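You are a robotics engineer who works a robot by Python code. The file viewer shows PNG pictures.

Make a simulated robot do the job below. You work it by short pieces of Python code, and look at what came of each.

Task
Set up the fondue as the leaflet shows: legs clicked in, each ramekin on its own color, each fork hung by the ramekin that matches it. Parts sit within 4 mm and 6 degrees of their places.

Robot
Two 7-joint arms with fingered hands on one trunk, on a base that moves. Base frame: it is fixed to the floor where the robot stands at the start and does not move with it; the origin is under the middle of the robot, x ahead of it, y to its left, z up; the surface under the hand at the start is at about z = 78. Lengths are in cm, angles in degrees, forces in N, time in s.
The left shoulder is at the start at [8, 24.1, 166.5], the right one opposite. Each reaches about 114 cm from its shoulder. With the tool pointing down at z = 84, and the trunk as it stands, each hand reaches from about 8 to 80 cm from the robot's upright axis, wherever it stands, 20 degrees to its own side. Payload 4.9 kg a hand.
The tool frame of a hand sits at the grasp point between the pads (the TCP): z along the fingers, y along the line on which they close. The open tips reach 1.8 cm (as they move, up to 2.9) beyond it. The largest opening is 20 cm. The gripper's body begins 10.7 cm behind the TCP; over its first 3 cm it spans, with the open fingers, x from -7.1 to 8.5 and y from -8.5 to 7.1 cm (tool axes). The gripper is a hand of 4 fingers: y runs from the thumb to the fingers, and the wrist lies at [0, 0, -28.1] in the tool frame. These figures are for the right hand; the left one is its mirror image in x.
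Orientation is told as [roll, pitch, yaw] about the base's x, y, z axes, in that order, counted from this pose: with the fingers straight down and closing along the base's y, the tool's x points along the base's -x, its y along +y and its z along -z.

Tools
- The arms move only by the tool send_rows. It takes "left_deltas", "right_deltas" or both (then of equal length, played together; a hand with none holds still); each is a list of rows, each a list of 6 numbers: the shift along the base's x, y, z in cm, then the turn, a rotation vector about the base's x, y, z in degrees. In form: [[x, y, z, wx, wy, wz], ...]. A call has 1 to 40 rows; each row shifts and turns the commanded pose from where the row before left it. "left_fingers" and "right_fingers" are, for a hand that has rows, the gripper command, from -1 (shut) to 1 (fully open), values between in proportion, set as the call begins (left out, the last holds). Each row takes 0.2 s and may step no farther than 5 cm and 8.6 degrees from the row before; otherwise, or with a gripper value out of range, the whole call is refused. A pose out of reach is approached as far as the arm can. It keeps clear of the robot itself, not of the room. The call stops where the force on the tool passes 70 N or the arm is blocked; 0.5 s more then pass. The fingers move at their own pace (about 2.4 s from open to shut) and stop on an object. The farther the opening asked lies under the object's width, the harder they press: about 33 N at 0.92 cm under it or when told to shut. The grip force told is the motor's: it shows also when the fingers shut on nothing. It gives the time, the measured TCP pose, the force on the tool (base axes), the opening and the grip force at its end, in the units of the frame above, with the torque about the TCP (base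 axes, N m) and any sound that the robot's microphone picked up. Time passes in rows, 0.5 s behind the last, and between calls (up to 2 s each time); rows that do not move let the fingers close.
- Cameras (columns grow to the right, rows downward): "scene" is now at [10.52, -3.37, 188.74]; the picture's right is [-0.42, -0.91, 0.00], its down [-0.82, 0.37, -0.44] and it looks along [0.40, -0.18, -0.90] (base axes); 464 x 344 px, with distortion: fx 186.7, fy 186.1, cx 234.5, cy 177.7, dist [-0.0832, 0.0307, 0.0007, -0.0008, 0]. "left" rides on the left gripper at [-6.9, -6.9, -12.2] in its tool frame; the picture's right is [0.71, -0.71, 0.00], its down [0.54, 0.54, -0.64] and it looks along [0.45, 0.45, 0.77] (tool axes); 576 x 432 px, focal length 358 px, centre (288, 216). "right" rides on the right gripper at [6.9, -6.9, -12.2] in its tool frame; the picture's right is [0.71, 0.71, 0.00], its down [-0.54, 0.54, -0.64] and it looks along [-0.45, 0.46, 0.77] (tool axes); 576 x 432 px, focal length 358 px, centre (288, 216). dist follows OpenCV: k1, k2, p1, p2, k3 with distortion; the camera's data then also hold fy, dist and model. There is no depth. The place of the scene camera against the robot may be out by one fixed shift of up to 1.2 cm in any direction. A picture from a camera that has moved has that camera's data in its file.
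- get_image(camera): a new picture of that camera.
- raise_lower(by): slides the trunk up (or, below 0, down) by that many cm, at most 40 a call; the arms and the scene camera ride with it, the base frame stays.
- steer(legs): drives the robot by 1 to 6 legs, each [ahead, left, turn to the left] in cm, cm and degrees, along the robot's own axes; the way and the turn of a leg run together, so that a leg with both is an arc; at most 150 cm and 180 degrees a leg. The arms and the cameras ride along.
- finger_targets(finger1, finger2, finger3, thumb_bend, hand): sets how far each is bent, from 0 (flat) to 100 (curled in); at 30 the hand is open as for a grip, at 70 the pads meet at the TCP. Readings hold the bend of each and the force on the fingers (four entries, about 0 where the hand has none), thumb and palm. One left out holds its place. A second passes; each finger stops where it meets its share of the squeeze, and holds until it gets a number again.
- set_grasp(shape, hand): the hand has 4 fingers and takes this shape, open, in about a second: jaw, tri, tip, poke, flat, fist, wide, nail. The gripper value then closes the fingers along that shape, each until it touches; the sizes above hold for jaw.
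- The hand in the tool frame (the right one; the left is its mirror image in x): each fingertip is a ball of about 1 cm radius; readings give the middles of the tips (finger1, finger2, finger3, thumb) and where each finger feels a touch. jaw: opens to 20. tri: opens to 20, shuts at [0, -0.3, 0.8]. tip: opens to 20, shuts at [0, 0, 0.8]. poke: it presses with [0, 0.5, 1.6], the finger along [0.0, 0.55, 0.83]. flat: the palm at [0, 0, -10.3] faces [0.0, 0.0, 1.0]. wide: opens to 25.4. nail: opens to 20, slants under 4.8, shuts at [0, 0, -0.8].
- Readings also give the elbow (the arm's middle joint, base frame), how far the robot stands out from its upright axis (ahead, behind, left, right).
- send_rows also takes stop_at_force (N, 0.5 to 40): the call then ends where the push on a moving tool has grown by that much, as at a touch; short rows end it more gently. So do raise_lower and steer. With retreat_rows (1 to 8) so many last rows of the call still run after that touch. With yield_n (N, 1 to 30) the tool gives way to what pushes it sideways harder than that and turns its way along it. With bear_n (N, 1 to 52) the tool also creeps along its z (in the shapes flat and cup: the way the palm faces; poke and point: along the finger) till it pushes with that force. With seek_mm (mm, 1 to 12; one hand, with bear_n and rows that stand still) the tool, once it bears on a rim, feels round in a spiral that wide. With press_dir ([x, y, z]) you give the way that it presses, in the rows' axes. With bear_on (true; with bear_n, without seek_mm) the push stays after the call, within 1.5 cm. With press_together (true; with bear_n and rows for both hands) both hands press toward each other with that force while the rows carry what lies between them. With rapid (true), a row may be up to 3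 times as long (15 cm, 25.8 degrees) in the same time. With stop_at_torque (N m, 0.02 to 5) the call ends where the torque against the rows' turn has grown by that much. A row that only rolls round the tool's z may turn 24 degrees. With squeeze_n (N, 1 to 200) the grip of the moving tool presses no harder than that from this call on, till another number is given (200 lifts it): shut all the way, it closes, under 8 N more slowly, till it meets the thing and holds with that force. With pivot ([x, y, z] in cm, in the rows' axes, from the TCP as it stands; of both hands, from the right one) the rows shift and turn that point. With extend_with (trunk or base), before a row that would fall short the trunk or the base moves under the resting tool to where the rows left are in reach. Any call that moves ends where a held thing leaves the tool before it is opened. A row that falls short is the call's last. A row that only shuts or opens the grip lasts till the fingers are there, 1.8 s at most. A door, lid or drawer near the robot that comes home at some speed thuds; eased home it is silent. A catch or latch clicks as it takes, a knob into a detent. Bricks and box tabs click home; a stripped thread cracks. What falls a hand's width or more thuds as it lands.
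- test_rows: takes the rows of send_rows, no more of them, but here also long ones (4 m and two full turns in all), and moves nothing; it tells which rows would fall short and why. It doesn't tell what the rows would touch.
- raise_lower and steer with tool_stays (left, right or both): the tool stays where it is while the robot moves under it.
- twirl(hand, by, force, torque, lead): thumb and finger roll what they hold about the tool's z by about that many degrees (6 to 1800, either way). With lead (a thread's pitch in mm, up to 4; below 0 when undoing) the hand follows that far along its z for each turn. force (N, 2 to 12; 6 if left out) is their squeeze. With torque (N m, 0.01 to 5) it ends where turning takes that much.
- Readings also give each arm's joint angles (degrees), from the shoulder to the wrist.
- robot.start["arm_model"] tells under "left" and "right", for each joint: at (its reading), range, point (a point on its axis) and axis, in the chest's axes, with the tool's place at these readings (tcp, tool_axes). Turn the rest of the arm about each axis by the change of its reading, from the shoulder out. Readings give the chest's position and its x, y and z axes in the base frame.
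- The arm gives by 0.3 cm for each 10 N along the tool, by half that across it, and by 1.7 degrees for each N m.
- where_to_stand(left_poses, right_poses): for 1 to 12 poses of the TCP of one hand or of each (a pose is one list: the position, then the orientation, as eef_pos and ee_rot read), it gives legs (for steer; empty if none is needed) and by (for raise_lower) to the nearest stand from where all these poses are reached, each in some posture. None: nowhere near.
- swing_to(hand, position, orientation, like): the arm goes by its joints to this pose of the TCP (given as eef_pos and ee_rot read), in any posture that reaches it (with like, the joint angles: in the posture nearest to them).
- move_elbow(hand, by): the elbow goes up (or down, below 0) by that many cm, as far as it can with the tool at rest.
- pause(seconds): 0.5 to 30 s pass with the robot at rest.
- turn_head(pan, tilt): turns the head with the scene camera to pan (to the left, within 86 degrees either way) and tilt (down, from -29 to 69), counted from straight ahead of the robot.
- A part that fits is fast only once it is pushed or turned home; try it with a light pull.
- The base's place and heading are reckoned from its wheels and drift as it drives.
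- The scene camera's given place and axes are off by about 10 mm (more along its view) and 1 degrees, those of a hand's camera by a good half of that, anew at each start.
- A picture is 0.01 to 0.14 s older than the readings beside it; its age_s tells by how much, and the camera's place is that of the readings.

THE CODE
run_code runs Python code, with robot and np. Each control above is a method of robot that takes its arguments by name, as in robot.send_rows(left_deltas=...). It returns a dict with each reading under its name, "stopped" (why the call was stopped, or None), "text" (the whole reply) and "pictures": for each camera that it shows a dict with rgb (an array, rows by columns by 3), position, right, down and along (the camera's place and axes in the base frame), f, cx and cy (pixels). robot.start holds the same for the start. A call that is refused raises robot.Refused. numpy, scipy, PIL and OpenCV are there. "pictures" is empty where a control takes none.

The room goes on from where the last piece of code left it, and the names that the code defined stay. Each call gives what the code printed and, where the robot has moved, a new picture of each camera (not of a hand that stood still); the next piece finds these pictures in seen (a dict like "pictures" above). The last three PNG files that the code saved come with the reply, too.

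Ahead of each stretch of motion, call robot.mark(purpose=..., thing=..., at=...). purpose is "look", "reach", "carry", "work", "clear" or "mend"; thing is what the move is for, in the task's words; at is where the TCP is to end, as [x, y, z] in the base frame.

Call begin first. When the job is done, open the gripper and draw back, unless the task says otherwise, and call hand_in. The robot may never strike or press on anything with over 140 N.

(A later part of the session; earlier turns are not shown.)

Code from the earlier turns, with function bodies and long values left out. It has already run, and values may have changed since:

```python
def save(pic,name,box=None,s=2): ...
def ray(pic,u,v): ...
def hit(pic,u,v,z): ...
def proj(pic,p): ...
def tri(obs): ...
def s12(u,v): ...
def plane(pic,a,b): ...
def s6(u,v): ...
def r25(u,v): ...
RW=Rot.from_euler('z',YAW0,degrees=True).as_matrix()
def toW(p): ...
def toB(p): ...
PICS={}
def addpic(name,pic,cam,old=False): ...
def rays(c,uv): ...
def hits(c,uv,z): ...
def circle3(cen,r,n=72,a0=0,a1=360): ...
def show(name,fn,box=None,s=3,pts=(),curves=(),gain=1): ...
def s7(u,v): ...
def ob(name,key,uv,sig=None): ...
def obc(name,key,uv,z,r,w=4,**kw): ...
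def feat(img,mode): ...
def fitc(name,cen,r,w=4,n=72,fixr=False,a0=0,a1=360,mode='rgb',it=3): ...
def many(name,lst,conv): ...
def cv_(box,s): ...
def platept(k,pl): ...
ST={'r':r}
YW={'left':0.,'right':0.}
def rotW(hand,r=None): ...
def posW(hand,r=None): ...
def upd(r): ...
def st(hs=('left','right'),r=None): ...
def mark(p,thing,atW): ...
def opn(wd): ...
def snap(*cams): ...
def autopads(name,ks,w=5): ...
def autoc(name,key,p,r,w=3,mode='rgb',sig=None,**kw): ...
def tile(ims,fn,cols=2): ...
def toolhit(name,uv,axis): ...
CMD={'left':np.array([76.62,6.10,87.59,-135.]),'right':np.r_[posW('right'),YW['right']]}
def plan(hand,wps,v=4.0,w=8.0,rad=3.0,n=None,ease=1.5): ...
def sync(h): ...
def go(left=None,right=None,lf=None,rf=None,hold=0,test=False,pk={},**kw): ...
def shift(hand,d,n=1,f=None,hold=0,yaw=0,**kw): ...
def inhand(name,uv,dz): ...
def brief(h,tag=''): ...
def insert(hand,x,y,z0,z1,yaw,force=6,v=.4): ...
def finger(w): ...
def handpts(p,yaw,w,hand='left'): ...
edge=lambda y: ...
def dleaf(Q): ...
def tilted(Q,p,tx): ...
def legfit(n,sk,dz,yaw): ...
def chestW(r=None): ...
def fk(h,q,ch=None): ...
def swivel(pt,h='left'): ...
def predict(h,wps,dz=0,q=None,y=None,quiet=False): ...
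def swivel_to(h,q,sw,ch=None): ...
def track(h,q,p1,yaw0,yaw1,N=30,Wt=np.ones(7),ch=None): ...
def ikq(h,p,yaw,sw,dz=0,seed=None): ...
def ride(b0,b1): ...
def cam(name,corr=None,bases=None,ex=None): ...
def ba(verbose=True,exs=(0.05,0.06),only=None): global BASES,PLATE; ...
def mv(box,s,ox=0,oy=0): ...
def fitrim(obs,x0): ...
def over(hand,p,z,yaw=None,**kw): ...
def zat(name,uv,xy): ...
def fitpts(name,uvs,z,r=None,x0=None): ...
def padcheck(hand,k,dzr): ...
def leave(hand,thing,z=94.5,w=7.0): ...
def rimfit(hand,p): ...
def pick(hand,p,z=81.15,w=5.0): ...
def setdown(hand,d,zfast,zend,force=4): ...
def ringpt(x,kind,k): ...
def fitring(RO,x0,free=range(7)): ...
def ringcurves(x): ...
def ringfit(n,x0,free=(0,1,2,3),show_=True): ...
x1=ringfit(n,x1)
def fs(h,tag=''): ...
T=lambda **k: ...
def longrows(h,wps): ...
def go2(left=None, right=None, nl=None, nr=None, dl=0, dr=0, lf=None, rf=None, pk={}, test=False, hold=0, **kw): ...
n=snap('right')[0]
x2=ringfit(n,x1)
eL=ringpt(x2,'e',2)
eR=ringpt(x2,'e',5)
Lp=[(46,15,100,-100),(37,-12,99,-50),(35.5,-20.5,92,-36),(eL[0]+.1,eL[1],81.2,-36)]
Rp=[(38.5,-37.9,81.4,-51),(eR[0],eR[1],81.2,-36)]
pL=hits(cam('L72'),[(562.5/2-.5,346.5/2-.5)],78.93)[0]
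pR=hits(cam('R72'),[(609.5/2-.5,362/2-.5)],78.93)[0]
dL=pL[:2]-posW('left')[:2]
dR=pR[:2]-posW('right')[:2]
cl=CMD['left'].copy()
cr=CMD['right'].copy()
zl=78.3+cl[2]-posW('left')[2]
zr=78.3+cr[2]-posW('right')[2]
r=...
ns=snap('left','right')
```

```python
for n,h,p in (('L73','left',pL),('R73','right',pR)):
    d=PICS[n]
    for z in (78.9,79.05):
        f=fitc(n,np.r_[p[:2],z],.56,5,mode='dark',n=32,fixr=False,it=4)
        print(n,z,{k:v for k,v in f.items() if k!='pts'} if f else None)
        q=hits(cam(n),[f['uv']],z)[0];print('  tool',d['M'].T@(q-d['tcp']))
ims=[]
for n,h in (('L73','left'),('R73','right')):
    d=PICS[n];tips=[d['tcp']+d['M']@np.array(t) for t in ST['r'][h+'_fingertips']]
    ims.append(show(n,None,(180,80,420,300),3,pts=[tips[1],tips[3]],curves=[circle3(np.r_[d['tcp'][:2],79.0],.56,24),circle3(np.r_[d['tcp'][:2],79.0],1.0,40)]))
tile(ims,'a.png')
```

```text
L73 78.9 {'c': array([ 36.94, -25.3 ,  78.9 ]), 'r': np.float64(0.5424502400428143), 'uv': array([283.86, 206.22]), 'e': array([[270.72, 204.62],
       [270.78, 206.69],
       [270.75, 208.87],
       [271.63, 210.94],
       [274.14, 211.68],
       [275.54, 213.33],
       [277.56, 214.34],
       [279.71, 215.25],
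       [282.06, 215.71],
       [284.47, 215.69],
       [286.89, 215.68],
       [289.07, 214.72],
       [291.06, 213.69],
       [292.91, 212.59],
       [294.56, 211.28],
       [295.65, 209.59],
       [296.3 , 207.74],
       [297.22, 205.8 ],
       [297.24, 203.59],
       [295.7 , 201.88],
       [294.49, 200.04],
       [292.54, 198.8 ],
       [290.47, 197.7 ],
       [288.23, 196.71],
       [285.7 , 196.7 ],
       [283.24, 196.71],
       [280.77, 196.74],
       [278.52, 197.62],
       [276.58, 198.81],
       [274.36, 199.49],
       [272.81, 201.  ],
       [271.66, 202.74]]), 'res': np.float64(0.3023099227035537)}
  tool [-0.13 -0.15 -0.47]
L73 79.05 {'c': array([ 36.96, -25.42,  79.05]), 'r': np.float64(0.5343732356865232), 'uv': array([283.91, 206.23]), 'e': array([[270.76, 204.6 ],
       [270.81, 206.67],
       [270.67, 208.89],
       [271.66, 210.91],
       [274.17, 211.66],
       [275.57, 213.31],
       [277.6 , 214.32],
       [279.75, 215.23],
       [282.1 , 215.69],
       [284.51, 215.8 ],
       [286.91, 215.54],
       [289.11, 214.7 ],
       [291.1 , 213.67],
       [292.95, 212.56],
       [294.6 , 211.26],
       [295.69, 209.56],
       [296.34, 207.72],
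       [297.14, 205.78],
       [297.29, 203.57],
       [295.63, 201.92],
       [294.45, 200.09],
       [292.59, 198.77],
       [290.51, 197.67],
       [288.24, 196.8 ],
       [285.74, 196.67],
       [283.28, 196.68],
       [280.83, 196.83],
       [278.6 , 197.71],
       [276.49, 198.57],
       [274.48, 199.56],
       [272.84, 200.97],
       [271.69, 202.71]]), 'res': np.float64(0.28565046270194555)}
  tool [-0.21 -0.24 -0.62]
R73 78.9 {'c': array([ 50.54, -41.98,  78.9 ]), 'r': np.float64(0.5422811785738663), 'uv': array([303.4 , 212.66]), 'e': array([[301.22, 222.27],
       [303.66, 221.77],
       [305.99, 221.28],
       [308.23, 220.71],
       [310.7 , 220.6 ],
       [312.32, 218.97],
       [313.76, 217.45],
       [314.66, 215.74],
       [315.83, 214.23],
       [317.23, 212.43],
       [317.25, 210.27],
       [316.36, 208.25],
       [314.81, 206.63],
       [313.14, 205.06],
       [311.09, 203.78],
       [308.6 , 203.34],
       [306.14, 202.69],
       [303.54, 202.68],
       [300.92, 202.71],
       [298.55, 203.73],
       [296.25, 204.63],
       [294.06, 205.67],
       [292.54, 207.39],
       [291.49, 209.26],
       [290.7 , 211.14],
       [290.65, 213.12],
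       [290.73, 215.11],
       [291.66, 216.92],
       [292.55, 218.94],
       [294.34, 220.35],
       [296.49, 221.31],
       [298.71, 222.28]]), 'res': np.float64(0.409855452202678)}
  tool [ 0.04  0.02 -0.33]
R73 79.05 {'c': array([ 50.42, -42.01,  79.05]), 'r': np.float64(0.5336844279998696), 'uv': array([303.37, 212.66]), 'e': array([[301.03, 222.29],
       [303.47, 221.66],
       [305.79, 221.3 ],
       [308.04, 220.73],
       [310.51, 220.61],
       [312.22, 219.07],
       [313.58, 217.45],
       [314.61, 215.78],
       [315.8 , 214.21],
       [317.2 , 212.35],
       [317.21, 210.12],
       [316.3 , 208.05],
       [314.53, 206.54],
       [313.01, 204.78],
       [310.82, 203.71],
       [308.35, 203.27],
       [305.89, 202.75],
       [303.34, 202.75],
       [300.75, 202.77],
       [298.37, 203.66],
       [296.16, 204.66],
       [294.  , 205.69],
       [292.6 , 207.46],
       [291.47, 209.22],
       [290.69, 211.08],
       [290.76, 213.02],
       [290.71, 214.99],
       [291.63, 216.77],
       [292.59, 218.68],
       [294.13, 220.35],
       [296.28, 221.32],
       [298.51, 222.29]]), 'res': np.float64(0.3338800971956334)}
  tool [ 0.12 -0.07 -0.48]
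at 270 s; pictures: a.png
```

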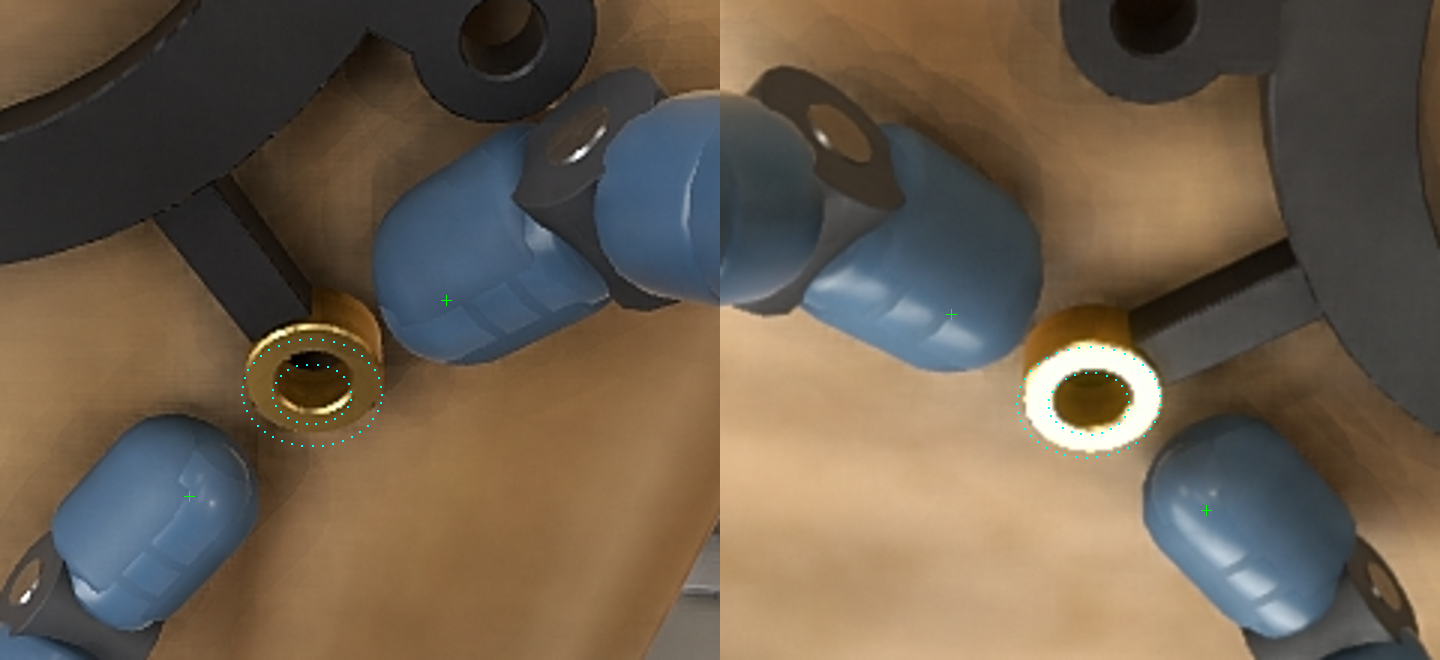

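```python
def sh2(dl,dr,n=1,hold=0,lf=None,rf=None,**kw):
    a={}
    for h,d in (('left',dl),('right',dr)):
        a[h+'_deltas']=[np.r_[RW@np.array(d,float)/n,0,0,0].round(4).tolist()]*n+[[0]*6]*hold
    if lf is not None: a['left_fingers']=lf
    if rf is not None: a['right_fingers']=rf
    r=upd(robot.send_rows(**a,**kw))
    for h,d in (('left',dl),('right',dr)):
        if r['stopped'] or 'bear_n' in kw: sync(h)
        else: CMD[h][:3]+=d
    return r
def fs2(tag=''):
    for h in ('left','right'):
        fs(h,tag+' '+h[0]);print('    touch',ST['r'].get(h+'_touch'),ST['r'][h+'_bend'])
r=sh2([.02,-.2,-.1],[-.05,.02,-.2],1,hold=6,bear_n=4);fs2('down')
```

```text
down l pos [ 36.85 -25.43  78.1 ] F [ 0.21 -0.23  2.8 ] T [-0.04  0.01 -0.03] w 3.34 gf 0.0 ff [0.0, 1.6, 0.1, 0.1, 2.3, 0.0] tips [[-14.62, 0.01, -1.32], [-0.04, 2.65, -0.77], [14.47, 0.04, -1.03], [-0.01, -2.54, -0.82]] None None
    touch [None, [0.01, 2.46, 0.07], None, [0.02, -2.62, 0.08]] [0.0, 69.0, 0.0, 58.0]
down r pos [ 50.43 -41.91  78.14] F [ 0.43 -0.14  3.24] T [-0.01 -0.   -0.05] w 3.29 gf 0.1 ff [0.2, 1.2, 0.0, 0.0, 3.1, 0.0] tips [[14.35, 0.01, -1.03], [0.03, 2.58, -0.75], [-14.62, -0.03, -1.3], [-0.02, -2.51, -0.75]] None None
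    touch [None, [-0.07, 2.56, 0.2], None, [-0.03, -2.53, 0.1]] [0.0, 70.0, 0.0, 59.0]
at 272 s; pictures: scene, right, left
```

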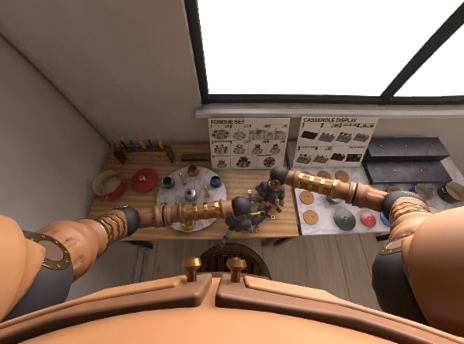

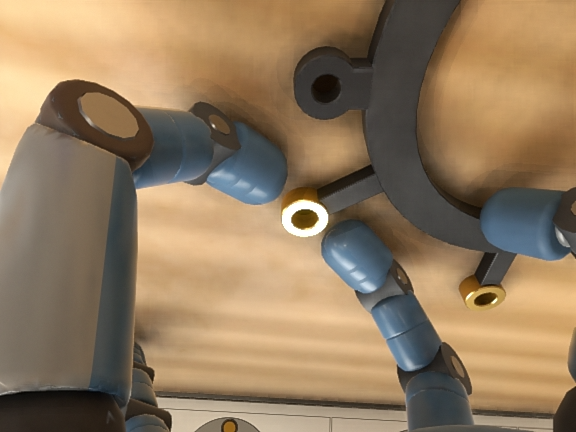

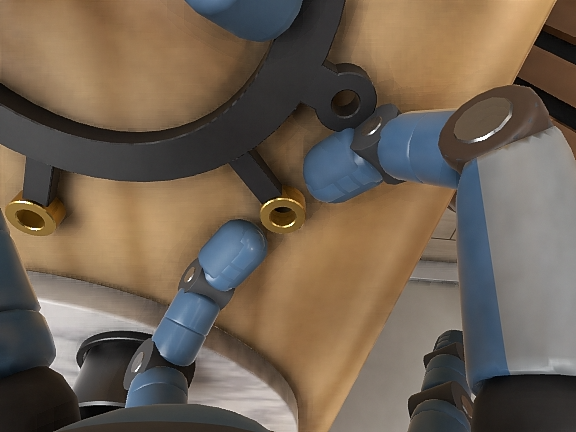

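```python
r=sh2([0,0,0],[0,0,0],1,hold=3,lf=opn(1.2),rf=opn(1.2),bear_n=4,squeeze_n=8);fs2('pinch')
ns=snap('left','right');tile([show(ns[0],None,(180,80,420,300),3),show(ns[1],None,(180,80,420,300),3)],'a.png')
```

```text
pinch l pos [ 36.95 -25.32  78.15] F [0.85 0.31 3.25] T [-0.23 -0.28  0.  ] w 2.01 gf 8.9 ff [2.9, 4.8, 0.1, 0.1, 4.1, 0.0] tips [[-13.2, 0.0, -0.19], [-0.08, 1.66, -1.0], [12.92, -0.04, -0.03], [-0.01, -1.74, -1.03]] None None
    touch [[-13.18, -0.02, 0.21], [0.14, 1.01, -0.21], None, [0.04, -1.04, -0.09]] [14.0, 73.0, 16.0, 61.0]
pinch r pos [ 50.53 -41.8   78.28] F [0.71 1.19 3.85] T [ 0.15  0.25 -0.04] w 1.85 gf 8.1 ff [3.3, 4.9, 1.6, 0.0, 2.7, 0.1] tips [[14.1, -0.04, -0.88], [-0.04, 1.58, -0.93], [-13.48, -0.03, -0.44], [0.05, -1.66, -1.03]] None None
    touch [[15.13, -0.49, -0.61], [-0.21, 0.92, -0.06], [-13.58, -0.01, 0.1], [-0.18, -1.13, -0.24]] [0.0, 73.0, 13.0, 61.0]
pics ['L74', 'R74']
at 273 s; pictures: scene, right, left, a.png
```

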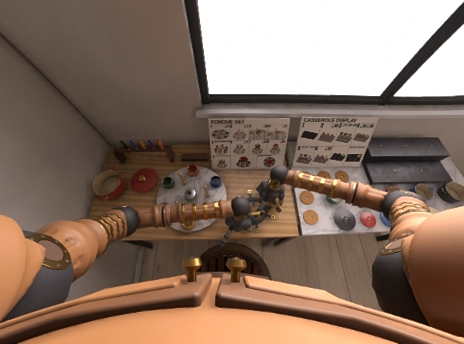

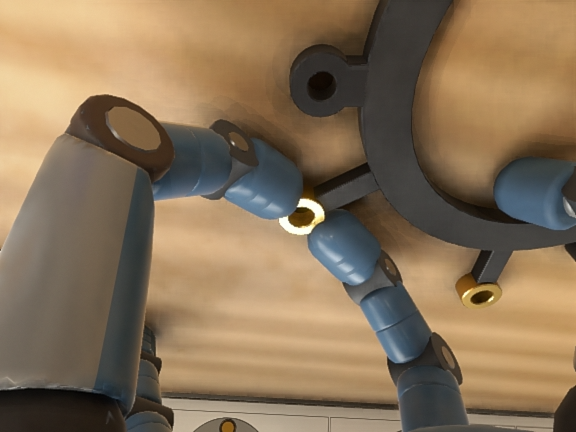

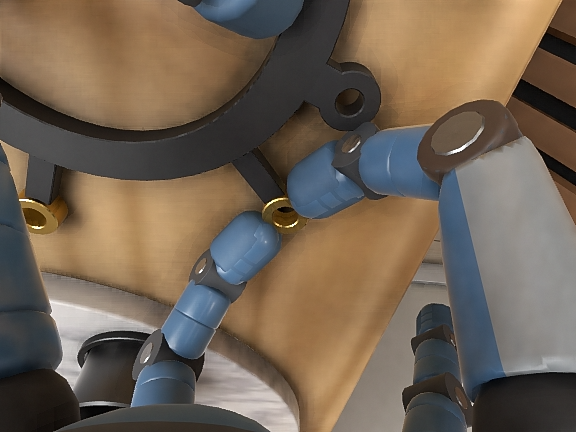

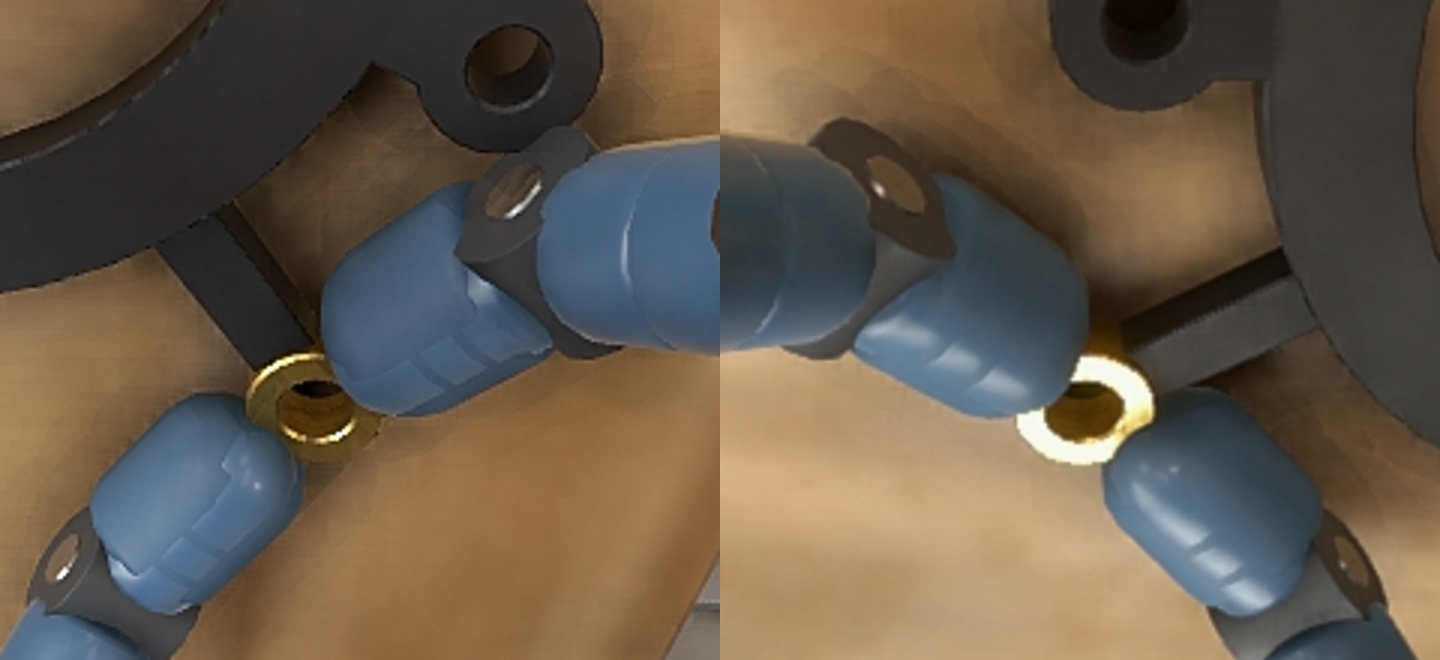

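```python
r=sh2([0,0,-.1],[0,0,-.18],1,hold=3,lf=opn(0.7),rf=opn(0.7),squeeze_n=22,stop_at_force=25);fs2('pinch22')
ns=snap('left','right');tile([show(ns[0],None,(180,80,420,300),3),show(ns[1],None,(180,80,420,300),3)],'a.png')
```

```text
pinch22 l pos [ 37.   -25.48  78.53] F [-1.21  2.22 10.5 ] T [-0.43 -0.43  0.03] w 1.8 gf 18.1 ff [0.0, 11.6, 0.0, 0.1, 11.6, 0.1] tips [[-12.23, 0.04, 0.2], [0.01, 1.48, -1.11], [12.51, 0.03, 0.23], [0.0, -1.5, -1.01]] stopped in row 1 (left hand): the force on the tool passed its limit at 94 N (the readings are from after the stop); the commanded pose is now the measured one None
    touch [None, [0.14, 1.01, -0.22], None, [0.18, -1.05, -0.09]] [21.0, 74.0, 20.0, 62.0]
pinch22 r pos [ 50.49 -41.81  78.84] F [-0.01 -1.63 10.5 ] T [-0.14 -0.15  0.01] w 1.44 gf 18.6 ff [0.0, 0.0, 0.3, 0.0, 0.1, 0.1] tips [[12.75, 0.06, 0.0], [0.05, 0.95, -1.39], [-12.3, 0.0, 0.25], [0.07, -1.4, -1.21]] stopped in row 1 (left hand): the force on the tool passed its limit at 94 N (the readings are from after the stop); the commanded pose is now the measured one None
    touch None [18.0, 77.0, 20.0, 62.0]
pics ['L75', 'R75']
at 274 s; hardest force stop 94 N; pictures: scene, right, left, a.png
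```

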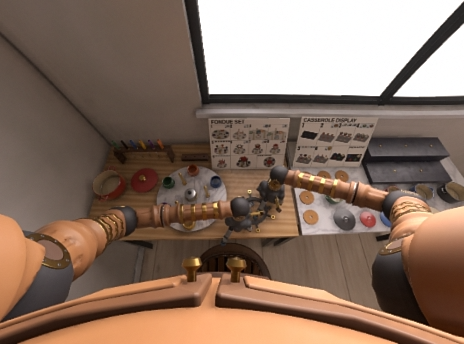

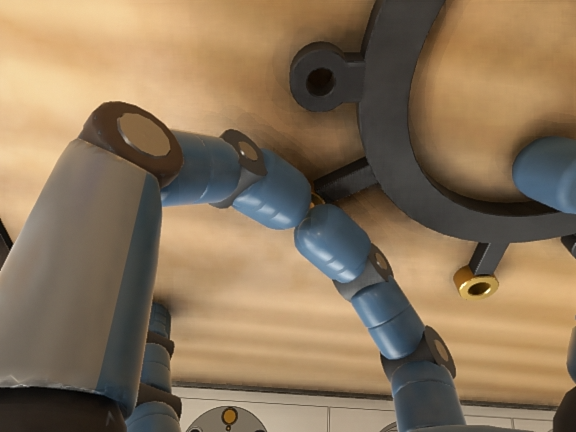

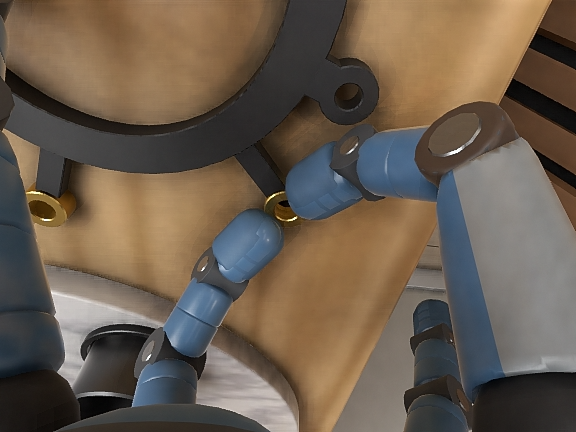

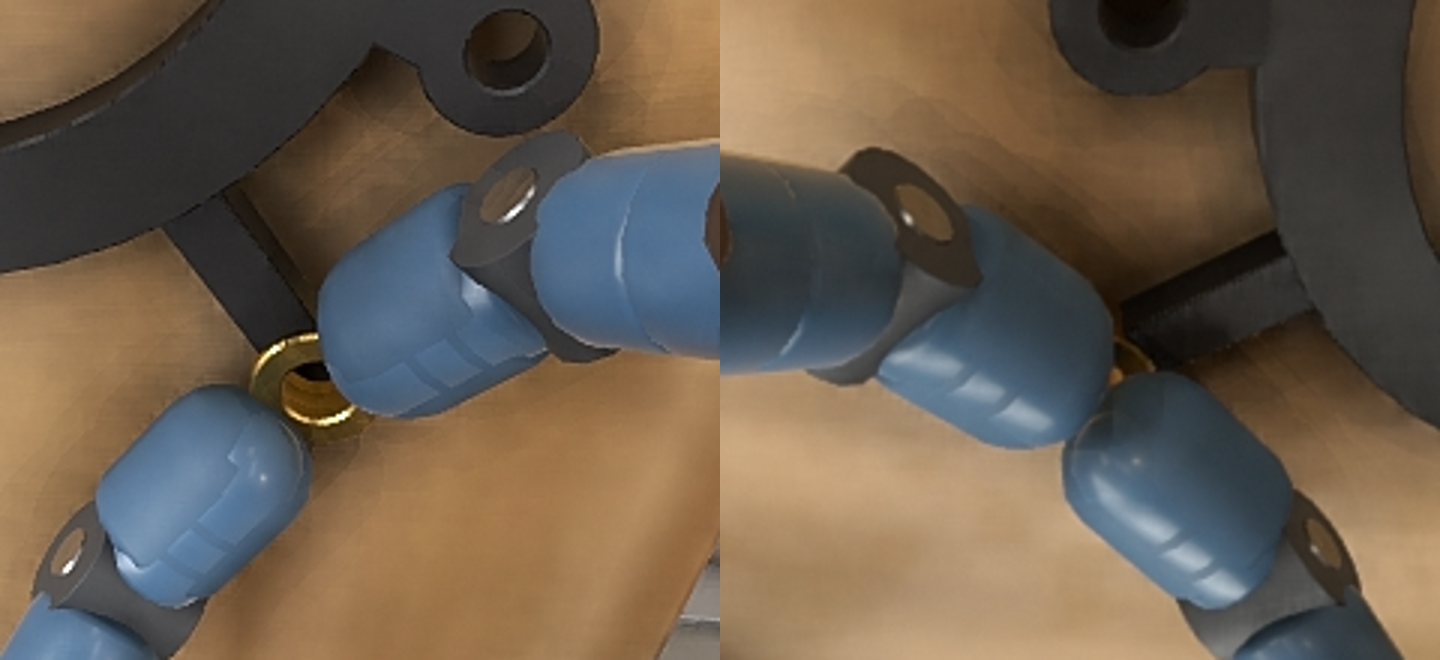

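```python
mark('mend','ring',posW('left'))
r=sh2([0,0,0],[0,0,0],1,hold=1,lf=opn(3.0),rf=opn(3.0),squeeze_n=8);fs2('open')
ns=snap('left','right')
def armbox(x,k,z0,z1,w=.435):
    a=np.radians(x[3]+60*k);u=np.array([np.cos(a),np.sin(a),0]);v=np.array([-u[1],u[0],0]);c=np.array([x[0],x[1],0]);out=[]
    for s in (-1,1):
        for z in (z0,z1): out.append([c+u*t+v*w*s+[0,0,z] for t in np.linspace(7.5,9.9,14)])
    return out
cv=armbox(x2,4,78.08,78.93)+[circle3(np.r_[ringpt(x2,'e',4)[:2],78.08],1.0,40),circle3(np.r_[ringpt(x2,'e',4)[:2],78.93],1.0,40),circle3(np.r_[x2[:2],78.08],7.5,300),circle3(np.r_[x2[:2],78.93],7.5,300)]
tile([show('R70',None,(145,205,285,285),5,gain=1.6),show('R70',None,(145,205,285,285),5,curves=cv,gain=1.6),show('R73',None,(270,140,410,240),5,gain=1.6),show('L73',None,(200,130,340,230),5,gain=2)],'a.png')
```

```text
open l pos [ 36.93 -25.48  78.61] F [-0.08 -0.48  1.93] T [-0.05  0.01  0.02] w 3.01 gf 0.1 ff [0.0, 0.0, 0.0, 0.1, 0.0, 0.0] tips [[-14.5, 0.0, -1.24], [0.0, 2.5, -0.83], [14.59, 0.04, -1.28], [0.03, -2.52, -0.67]] None None
    touch None [0.0, 70.0, 0.0, 59.0]
open r pos [ 50.47 -41.85  79.1 ] F [-0.1  -0.08  0.36] T [-0.    0.01 -0.01] w 3.02 gf 0.1 ff [0.0, 0.0, 0.0, 0.1, 0.1, 0.0] tips [[14.62, -0.06, -1.24], [0.01, 2.51, -0.85], [-14.72, -0.02, -1.43], [-0.02, -2.5, -0.82]] None None
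    touch None [0.0, 70.0, 0.0, 59.0]
pics ['L76', 'R76']
at 276 s; pictures: scene, right, left, a.png
```

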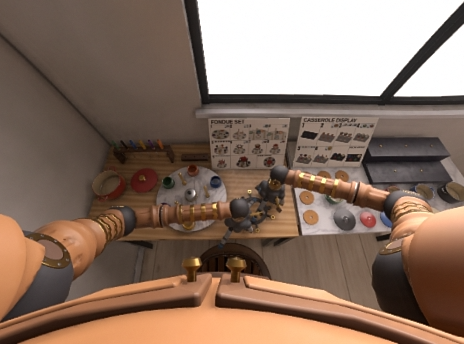

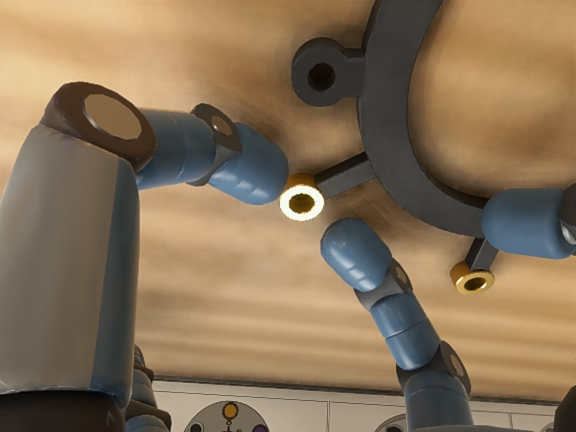

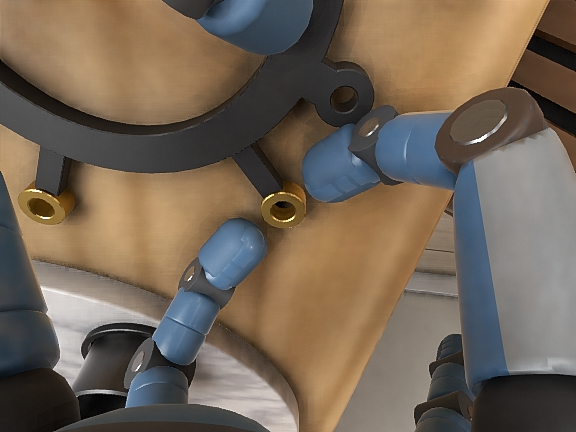

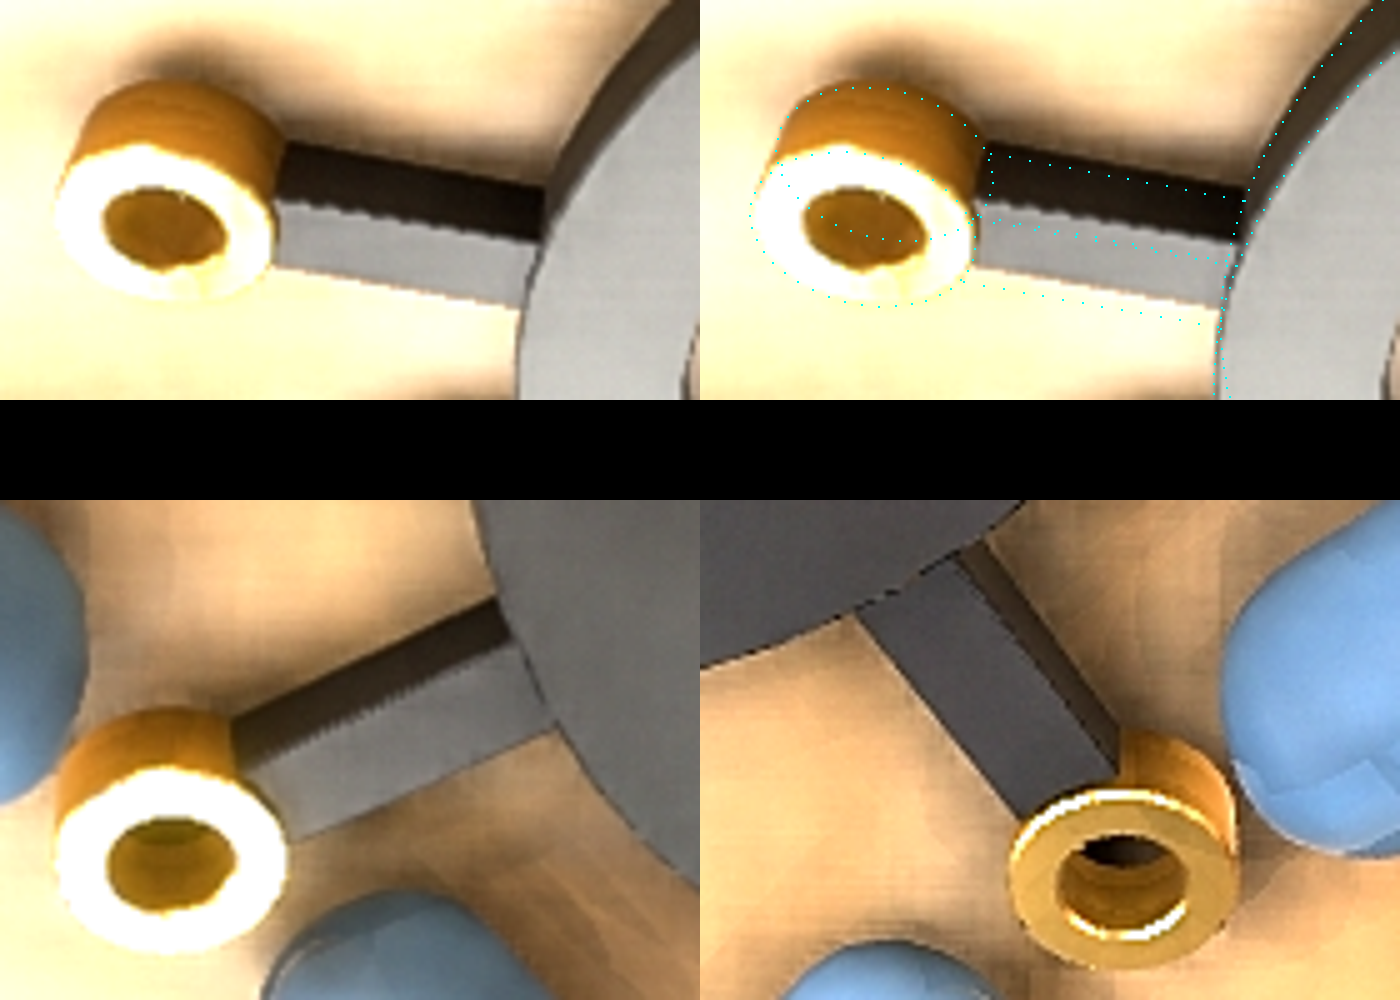

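```python
dd={}
for n,h,uv in (('L76','left',(283,208)),('R76','right',(301,203))):
    d=PICS[n];p=hits(cam(n),[uv],78.95)[0]
    f=fitc(n,p,.55,5,mode='dark',n=32,fixr=False,it=4);dd[h]=(f['c']-posW(h));print(h,f['c'],f['r'],f['res'],dd[h],CMD[h])
mark('reach','ring',np.r_[posW('left')[:2],78.15])
r=sh2([dd['left'][0],dd['left'][1],78.3-posW('left')[2]],[dd['right'][0],dd['right'][1],78.3-posW('right')[2]],2,hold=5,bear_n=4);fs2('down')
ns=snap('left','right')
for n,h,uv in ((ns[0],'left',(283,213)),(ns[1],'right',(303,217))):
    d=PICS[n];p=hits(cam(n),[uv],78.95)[0]
    f=fitc(n,p,.55,5,mode='dark',n=32,fixr=False,it=4);print(h,f['c'],f['r'],f['res'],'tool',d['M'].T@(f['c']-d['tcp']))
```

```text
left [ 36.77 -25.36  78.95] 0.5372049728072101 0.21124922832776422 [-0.16  0.13  0.34] [ 37.   -25.48  78.53 -35.9   -0.89  -1.58]
right [ 50.23 -42.12  78.95] 0.5439587227837941 0.25997162028675375 [-0.23 -0.26 -0.15] [ 50.49 -41.81  78.84 -35.7   -0.26  -0.19]
down l pos [ 36.84 -25.47  78.  ] F [0.14 0.   3.09] T [0.03 0.   0.  ] w 3.12 gf 0.1 ff [0.0, 3.0, 0.0, 0.0, 1.7, 0.1] tips [[-14.5, 0.0, -1.24], [-0.03, 2.36, -0.78], [14.59, 0.04, -1.28], [-0.05, -2.47, -0.8]] None None
    touch [None, [0.05, 2.26, 0.09], None, [-0.03, -2.53, 0.12]] [0.0, 70.0, 0.0, 59.0]
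down r pos [ 50.22 -42.13  78.17] F [ 0.68 -0.05  4.32] T [ 0.07  0.15 -0.03] w 3.05 gf 0.0 ff [1.2, 0.8, 0.0, 0.0, 1.6, 0.0] tips [[14.62, -0.06, -1.24], [0.01, 2.51, -0.85], [-14.6, -0.03, -1.34], [-0.02, -2.5, -0.82]] None None
    touch [[14.92, -0.33, -0.67], [0.03, 2.45, 0.02], None, [0.0, -2.5, 0.05]] [0.0, 70.0, 0.0, 59.0]
pics ['L77', 'R77']
left [ 36.88 -25.53  78.95] 0.7056967084628086 0.5002230193697669 tool [-0.08 -0.02 -0.95]
right [ 50.48 -42.02  78.95] 0.5484681658248975 0.2870218513446906 tool [-0.14  0.25 -0.78]
at 278 s; pictures: scene, right, left
```

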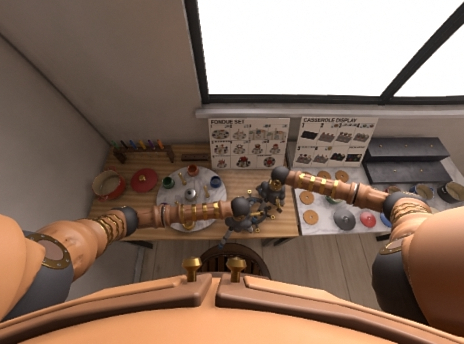

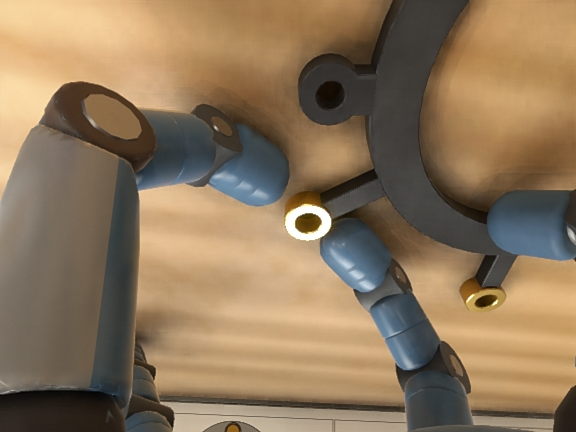

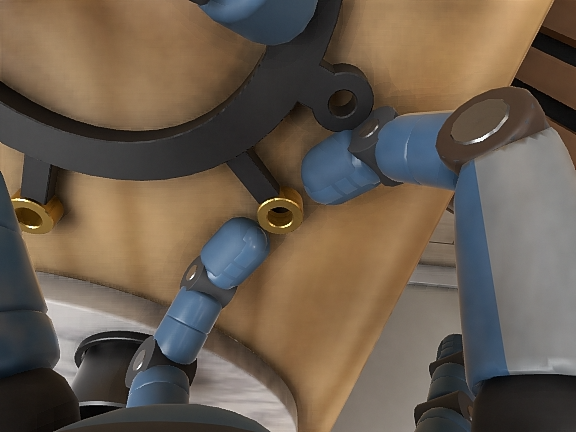

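```python
print(CMD)
r=sh2([0,0,0],[.22,.12,0],1,hold=1,bear_n=4)
r=sh2([0,0,0],[0,0,0],1,hold=3,lf=opn(.9),rf=opn(.9),bear_n=7,squeeze_n=13);fs2('pinch');print(CMD)
ns=snap('left','right');tile([show(ns[0],None,(180,80,420,300),3),show(ns[1],None,(180,80,420,300),3)],'a.png')
```

```text
{'left': array([ 36.84, -25.47,  78.  , -36.  ,  -0.31,  -0.76]), 'right': array([ 50.22, -42.13,  78.17, -35.9 ,   0.63,   0.53])}
pinch l pos [ 36.45 -25.5   78.35] F [-0.03  1.46  4.61] T [-0.22 -0.56 -0.03] w 1.58 gf 13.2 ff [0.1, 3.9, 0.1, 0.1, 2.7, 0.0] tips [[-12.59, -0.02, 0.18], [-0.05, 1.57, -0.95], [12.51, -0.06, 0.15], [-0.01, -1.61, -0.88]] stopped in row 4 (left hand): the force on the tool passed its limit at 92 N (the readings are from after the stop); the commanded pose is now the measured one None
    touch [None, [-0.14, 1.02, -0.09], None, [-0.22, -1.07, 0.03]] [17.0, 73.0, 19.0, 62.0]
pinch r pos [ 50.44 -41.92  78.18] F [-0.23 -0.02  4.16] T [-0.34 -0.32 -0.04] w 1.38 gf 13.0 ff [0.8, 3.6, 0.4, 0.0, 3.9, 0.0] tips [[13.94, -0.02, -0.84], [0.06, 1.62, -0.78], [-13.68, -0.02, -0.47], [0.04, -1.45, -0.82]] stopped in row 4 (left hand): the force on the tool passed its limit at 92 N (the readings are from after the stop); the commanded pose is now the measured one None
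    touch [[15.08, -0.59, -0.48], [-0.29, 1.14, 0.05], [-13.68, 0.04, 0.19], [-0.26, -0.95, 0.06]] [0.0, 73.0, 11.0, 62.0]
{'left': array([ 36.45, -25.5 ,  78.35, -36.1 ,  -1.14,  -1.4 ]), 'right': array([ 50.44, -41.92,  78.18, -35.9 ,   0.61,   0.67])}
pics ['L78', 'R78']
at 280 s; hardest force stop 92 N; pictures: scene, right, left, a.png
```

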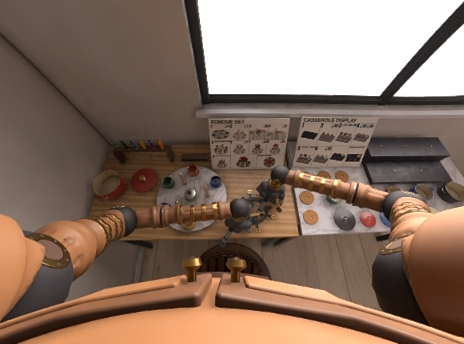

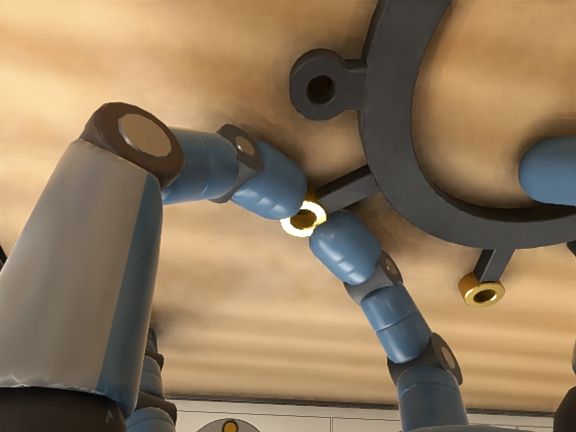

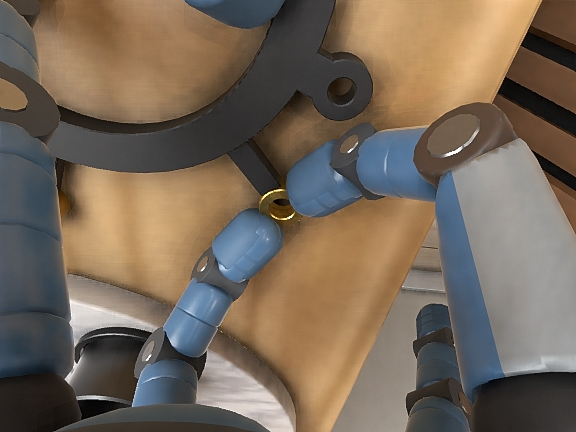

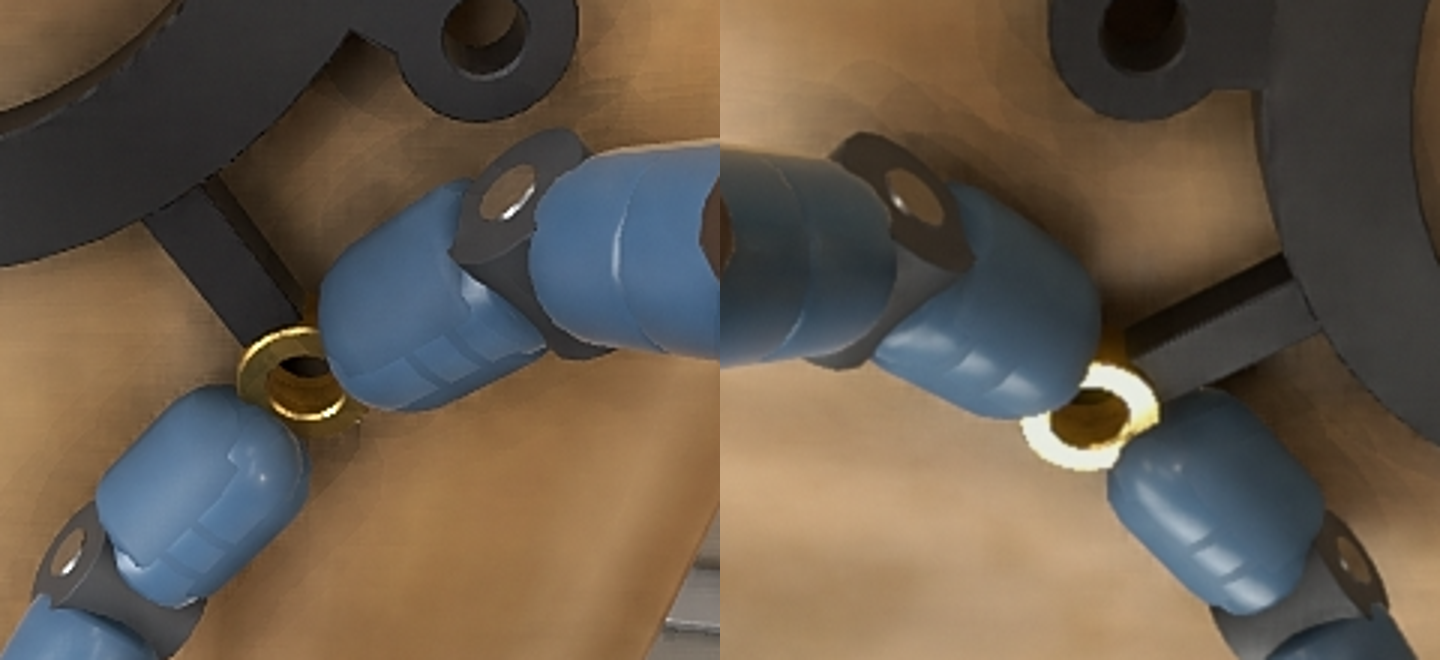

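```python
r=upd(robot.finger_targets(finger1=0,finger3=0,hand='left'));print(r['stopped'])
r=upd(robot.finger_targets(finger1=0,finger3=0,hand='right'));fs2('spare out');sync('left');sync('right');print(CMD)
ns=snap('left','right');tile([show(ns[0],None,(180,80,420,300),3),show(ns[1],None,(180,80,420,300),3)],'a.png')
```

```text
stopped (right hand): the force on the tool passed its limit at 84 N (the readings are from after the stop); the commanded pose is now the measured one
spare out l pos [ 36.74 -25.58  78.62] F [-4.04  3.95 18.71] T [-0.1  -0.05 -0.06] w 10.97 gf 0.1 ff [0.5, 0.0, 0.0, 0.0, 0.0, 0.0] tips [[-12.26, 0.02, 0.42], [0.03, 0.69, -1.47], [12.91, 0.01, -0.08], [0.05, -1.0, -1.33]] stopped (right hand): the force on the tool passed its limit at 92 N (the readings are from after the stop); the commanded pose is now the measured one None
    touch [[-12.31, 0.0, 1.3], None, None, None] [19.0, 77.0, 17.0, 97.0]
spare out r pos [ 50.3  -41.67  78.77] F [-9.89 -0.65 46.84] T [-0.06 -0.05 -0.02] w 11.52 gf 0.5 ff [0.3, 0.0, 0.7, 0.0, 0.1, 0.0] tips [[12.91, 0.07, -0.1], [0.01, 0.75, -1.46], [-12.71, 0.05, -0.04], [-0.03, -0.79, -1.21]] stopped (right hand): the force on the tool passed its limit at 92 N (the readings are from after the stop); the commanded pose is now the measured one None
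    touch [None, None, [-12.8, 0.09, 0.84], None] [17.0, 77.0, 18.0, 95.0]
{'left': array([ 36.74, -25.58,  78.62, -36.1 ,  -1.61,  -2.04]), 'right': array([ 50.3 , -41.67,  78.77, -35.9 ,   0.27,  -0.32])}
pics ['L79', 'R79']
at 281 s; hardest force stop 92 N; pictures: scene, right, left, a.png
```

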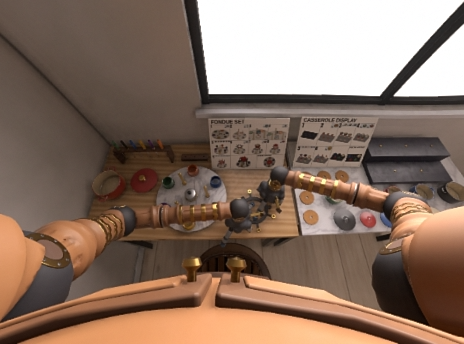

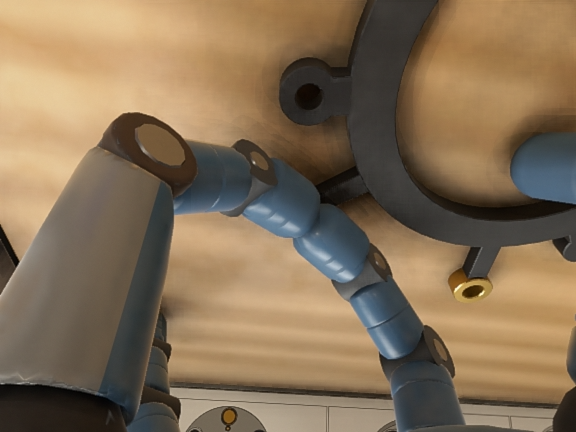

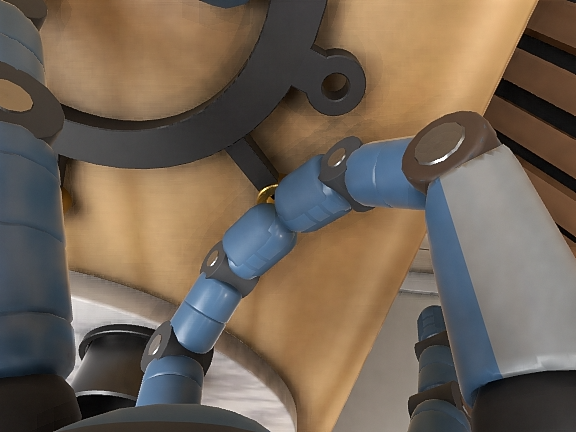

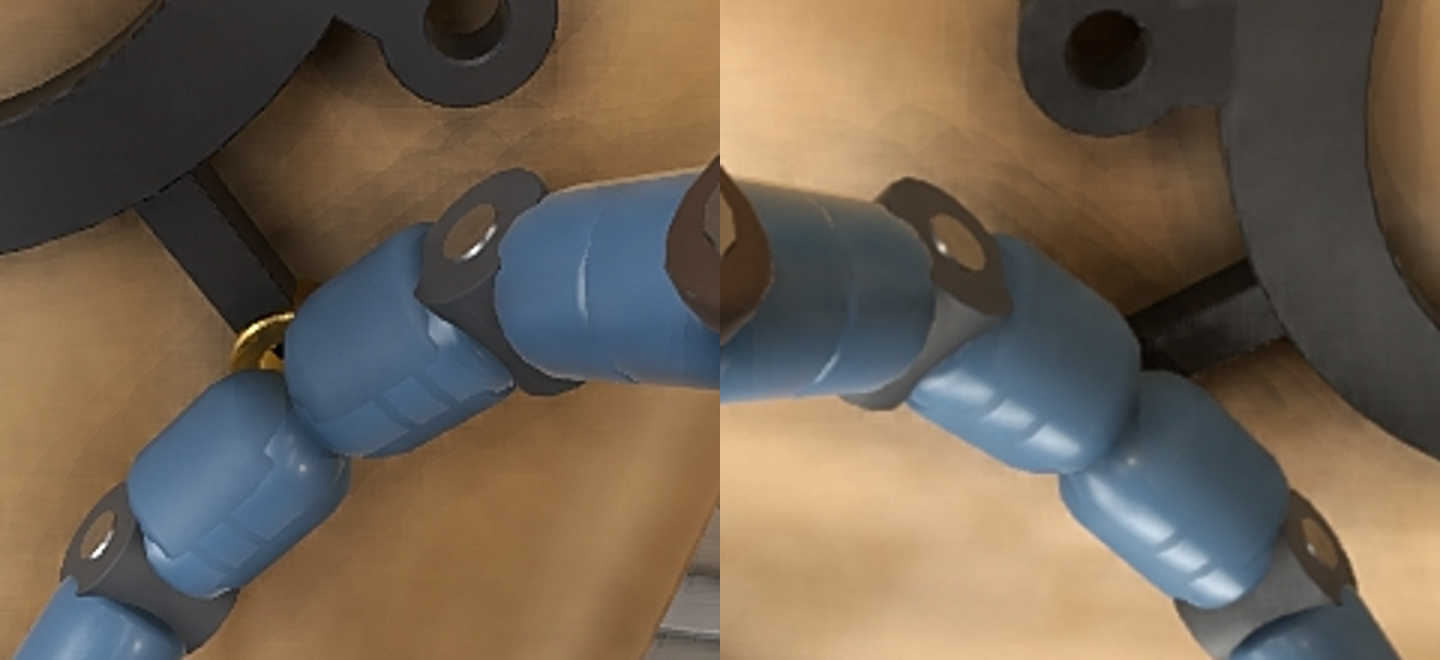

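```python
mark('mend','ring',posW('right')+[0,0,3])
r=sh2([0,0,3.0],[0,0,3.0],3);fs2('up');print(CMD)
print([ (k,np.round(PICS[k].get('tcp',[0]),1).tolist()) for k in PICS if k[0]=='R' and k[1:].isdigit() and 52<=int(k[1:])<=64])
print(ST['r']['text'][-400:])
```

```text
up l pos [ 36.67 -25.59  81.67] F [-0.16  0.56  0.1 ] T [ 0.01 -0.01 -0.04] w 10.67 gf 0.0 ff [0.0, 0.1, 0.0, 0.1, 0.1, 0.1] tips [[-11.99, -0.02, 0.67], [0.03, 0.69, -1.47], [13.84, -0.01, -0.77], [0.05, -1.0, -1.33]] None None
    touch None [21.0, 78.0, 10.0, 96.0]
up r pos [ 50.32 -41.7   81.79] F [ 0.16 -0.42  0.5 ] T [-0.01 -0.01  0.01] w 11.52 gf 0.0 ff [0.1, 0.0, 0.0, 0.0, 0.0, 0.1] tips [[12.98, -0.02, -0.1], [0.01, 0.75, -1.46], [-12.71, 0.05, -0.04], [-0.03, -0.79, -1.21]] None None
    touch None [17.0, 77.0, 17.0, 95.0]
{'left': array([ 36.74, -25.58,  81.62, -36.1 ,  -1.61,  -2.04]), 'right': array([ 50.3 , -41.67,  81.77, -35.9 ,   0.27,  -0.32])}
[('R52', [43.3, 12.8, 82.9]), ('R53', [43.3, 12.8, 95.4]), ('R54', [43.6, -33.9, 84.8]), ('R55', [43.5, -33.9, 79.9]), ('R56', [43.5, -33.8, 80.0]), ('R57', [43.6, -33.8, 80.1]), ('R58', [43.5, -33.9, 79.9]), ('R59', [43.7, -33.5, 80.7]), ('R60', [43.6, -33.6, 81.8]), ('R61', [43.6, -33.7, 79.9]), ('R62', [43.5, -33.7, 80.4]), ('R63', [43.6, -33.8, 81.7]), ('R64', [43.6, -33.8, 81.7])]
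: [360.0, -50.0]
right joints allow a turn about the tool's z of: [200.0, -210.0]
trunk travel left (down, up): [-54.4, 29.6]
robot x, y, heading: [10.8, -9.69, -47.2]
stands out: [58.5, 30.0, 44.0, 62.4]
chest position: [10.53, -10.15, 152.67]
chest axes: [[0.6814, -0.7319, -0.003], [0.7319, 0.6814, 0.0011], [0.0013, -0.0029, 1.0]]
head pan, tilt: [0.0, 63.5]
stops so far: 6, the hardest at 130 N
at 282 s; pictures: scene, right, left
```

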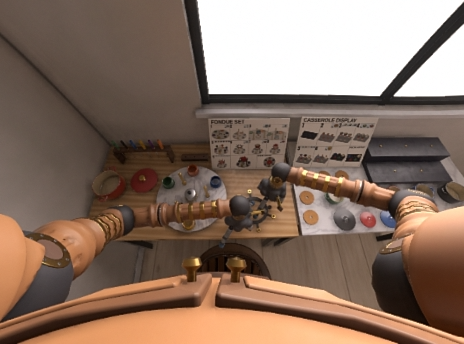

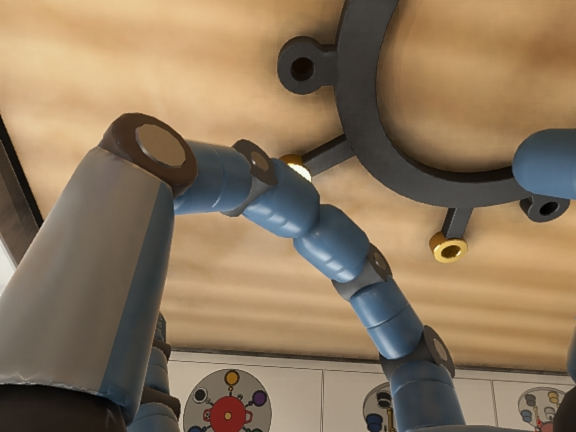

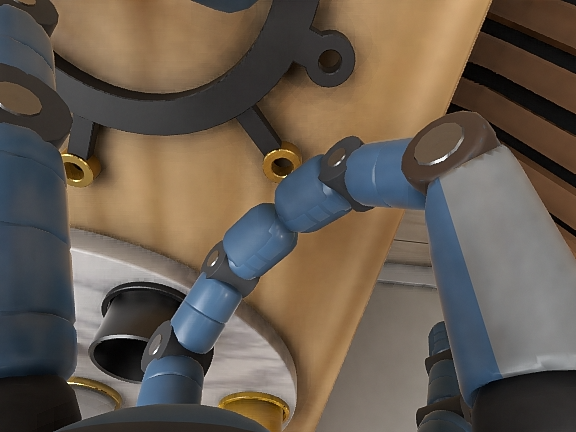

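```python
tile([show(n,None,None,1.3,gain=1.1) for n in ('R55','R56','R57','R58','R61','R62')],'a.png')
show('R61','b.png',None,2.4,gain=1.2)
```

```text
at 282 s; pictures: a.png, b.png
```

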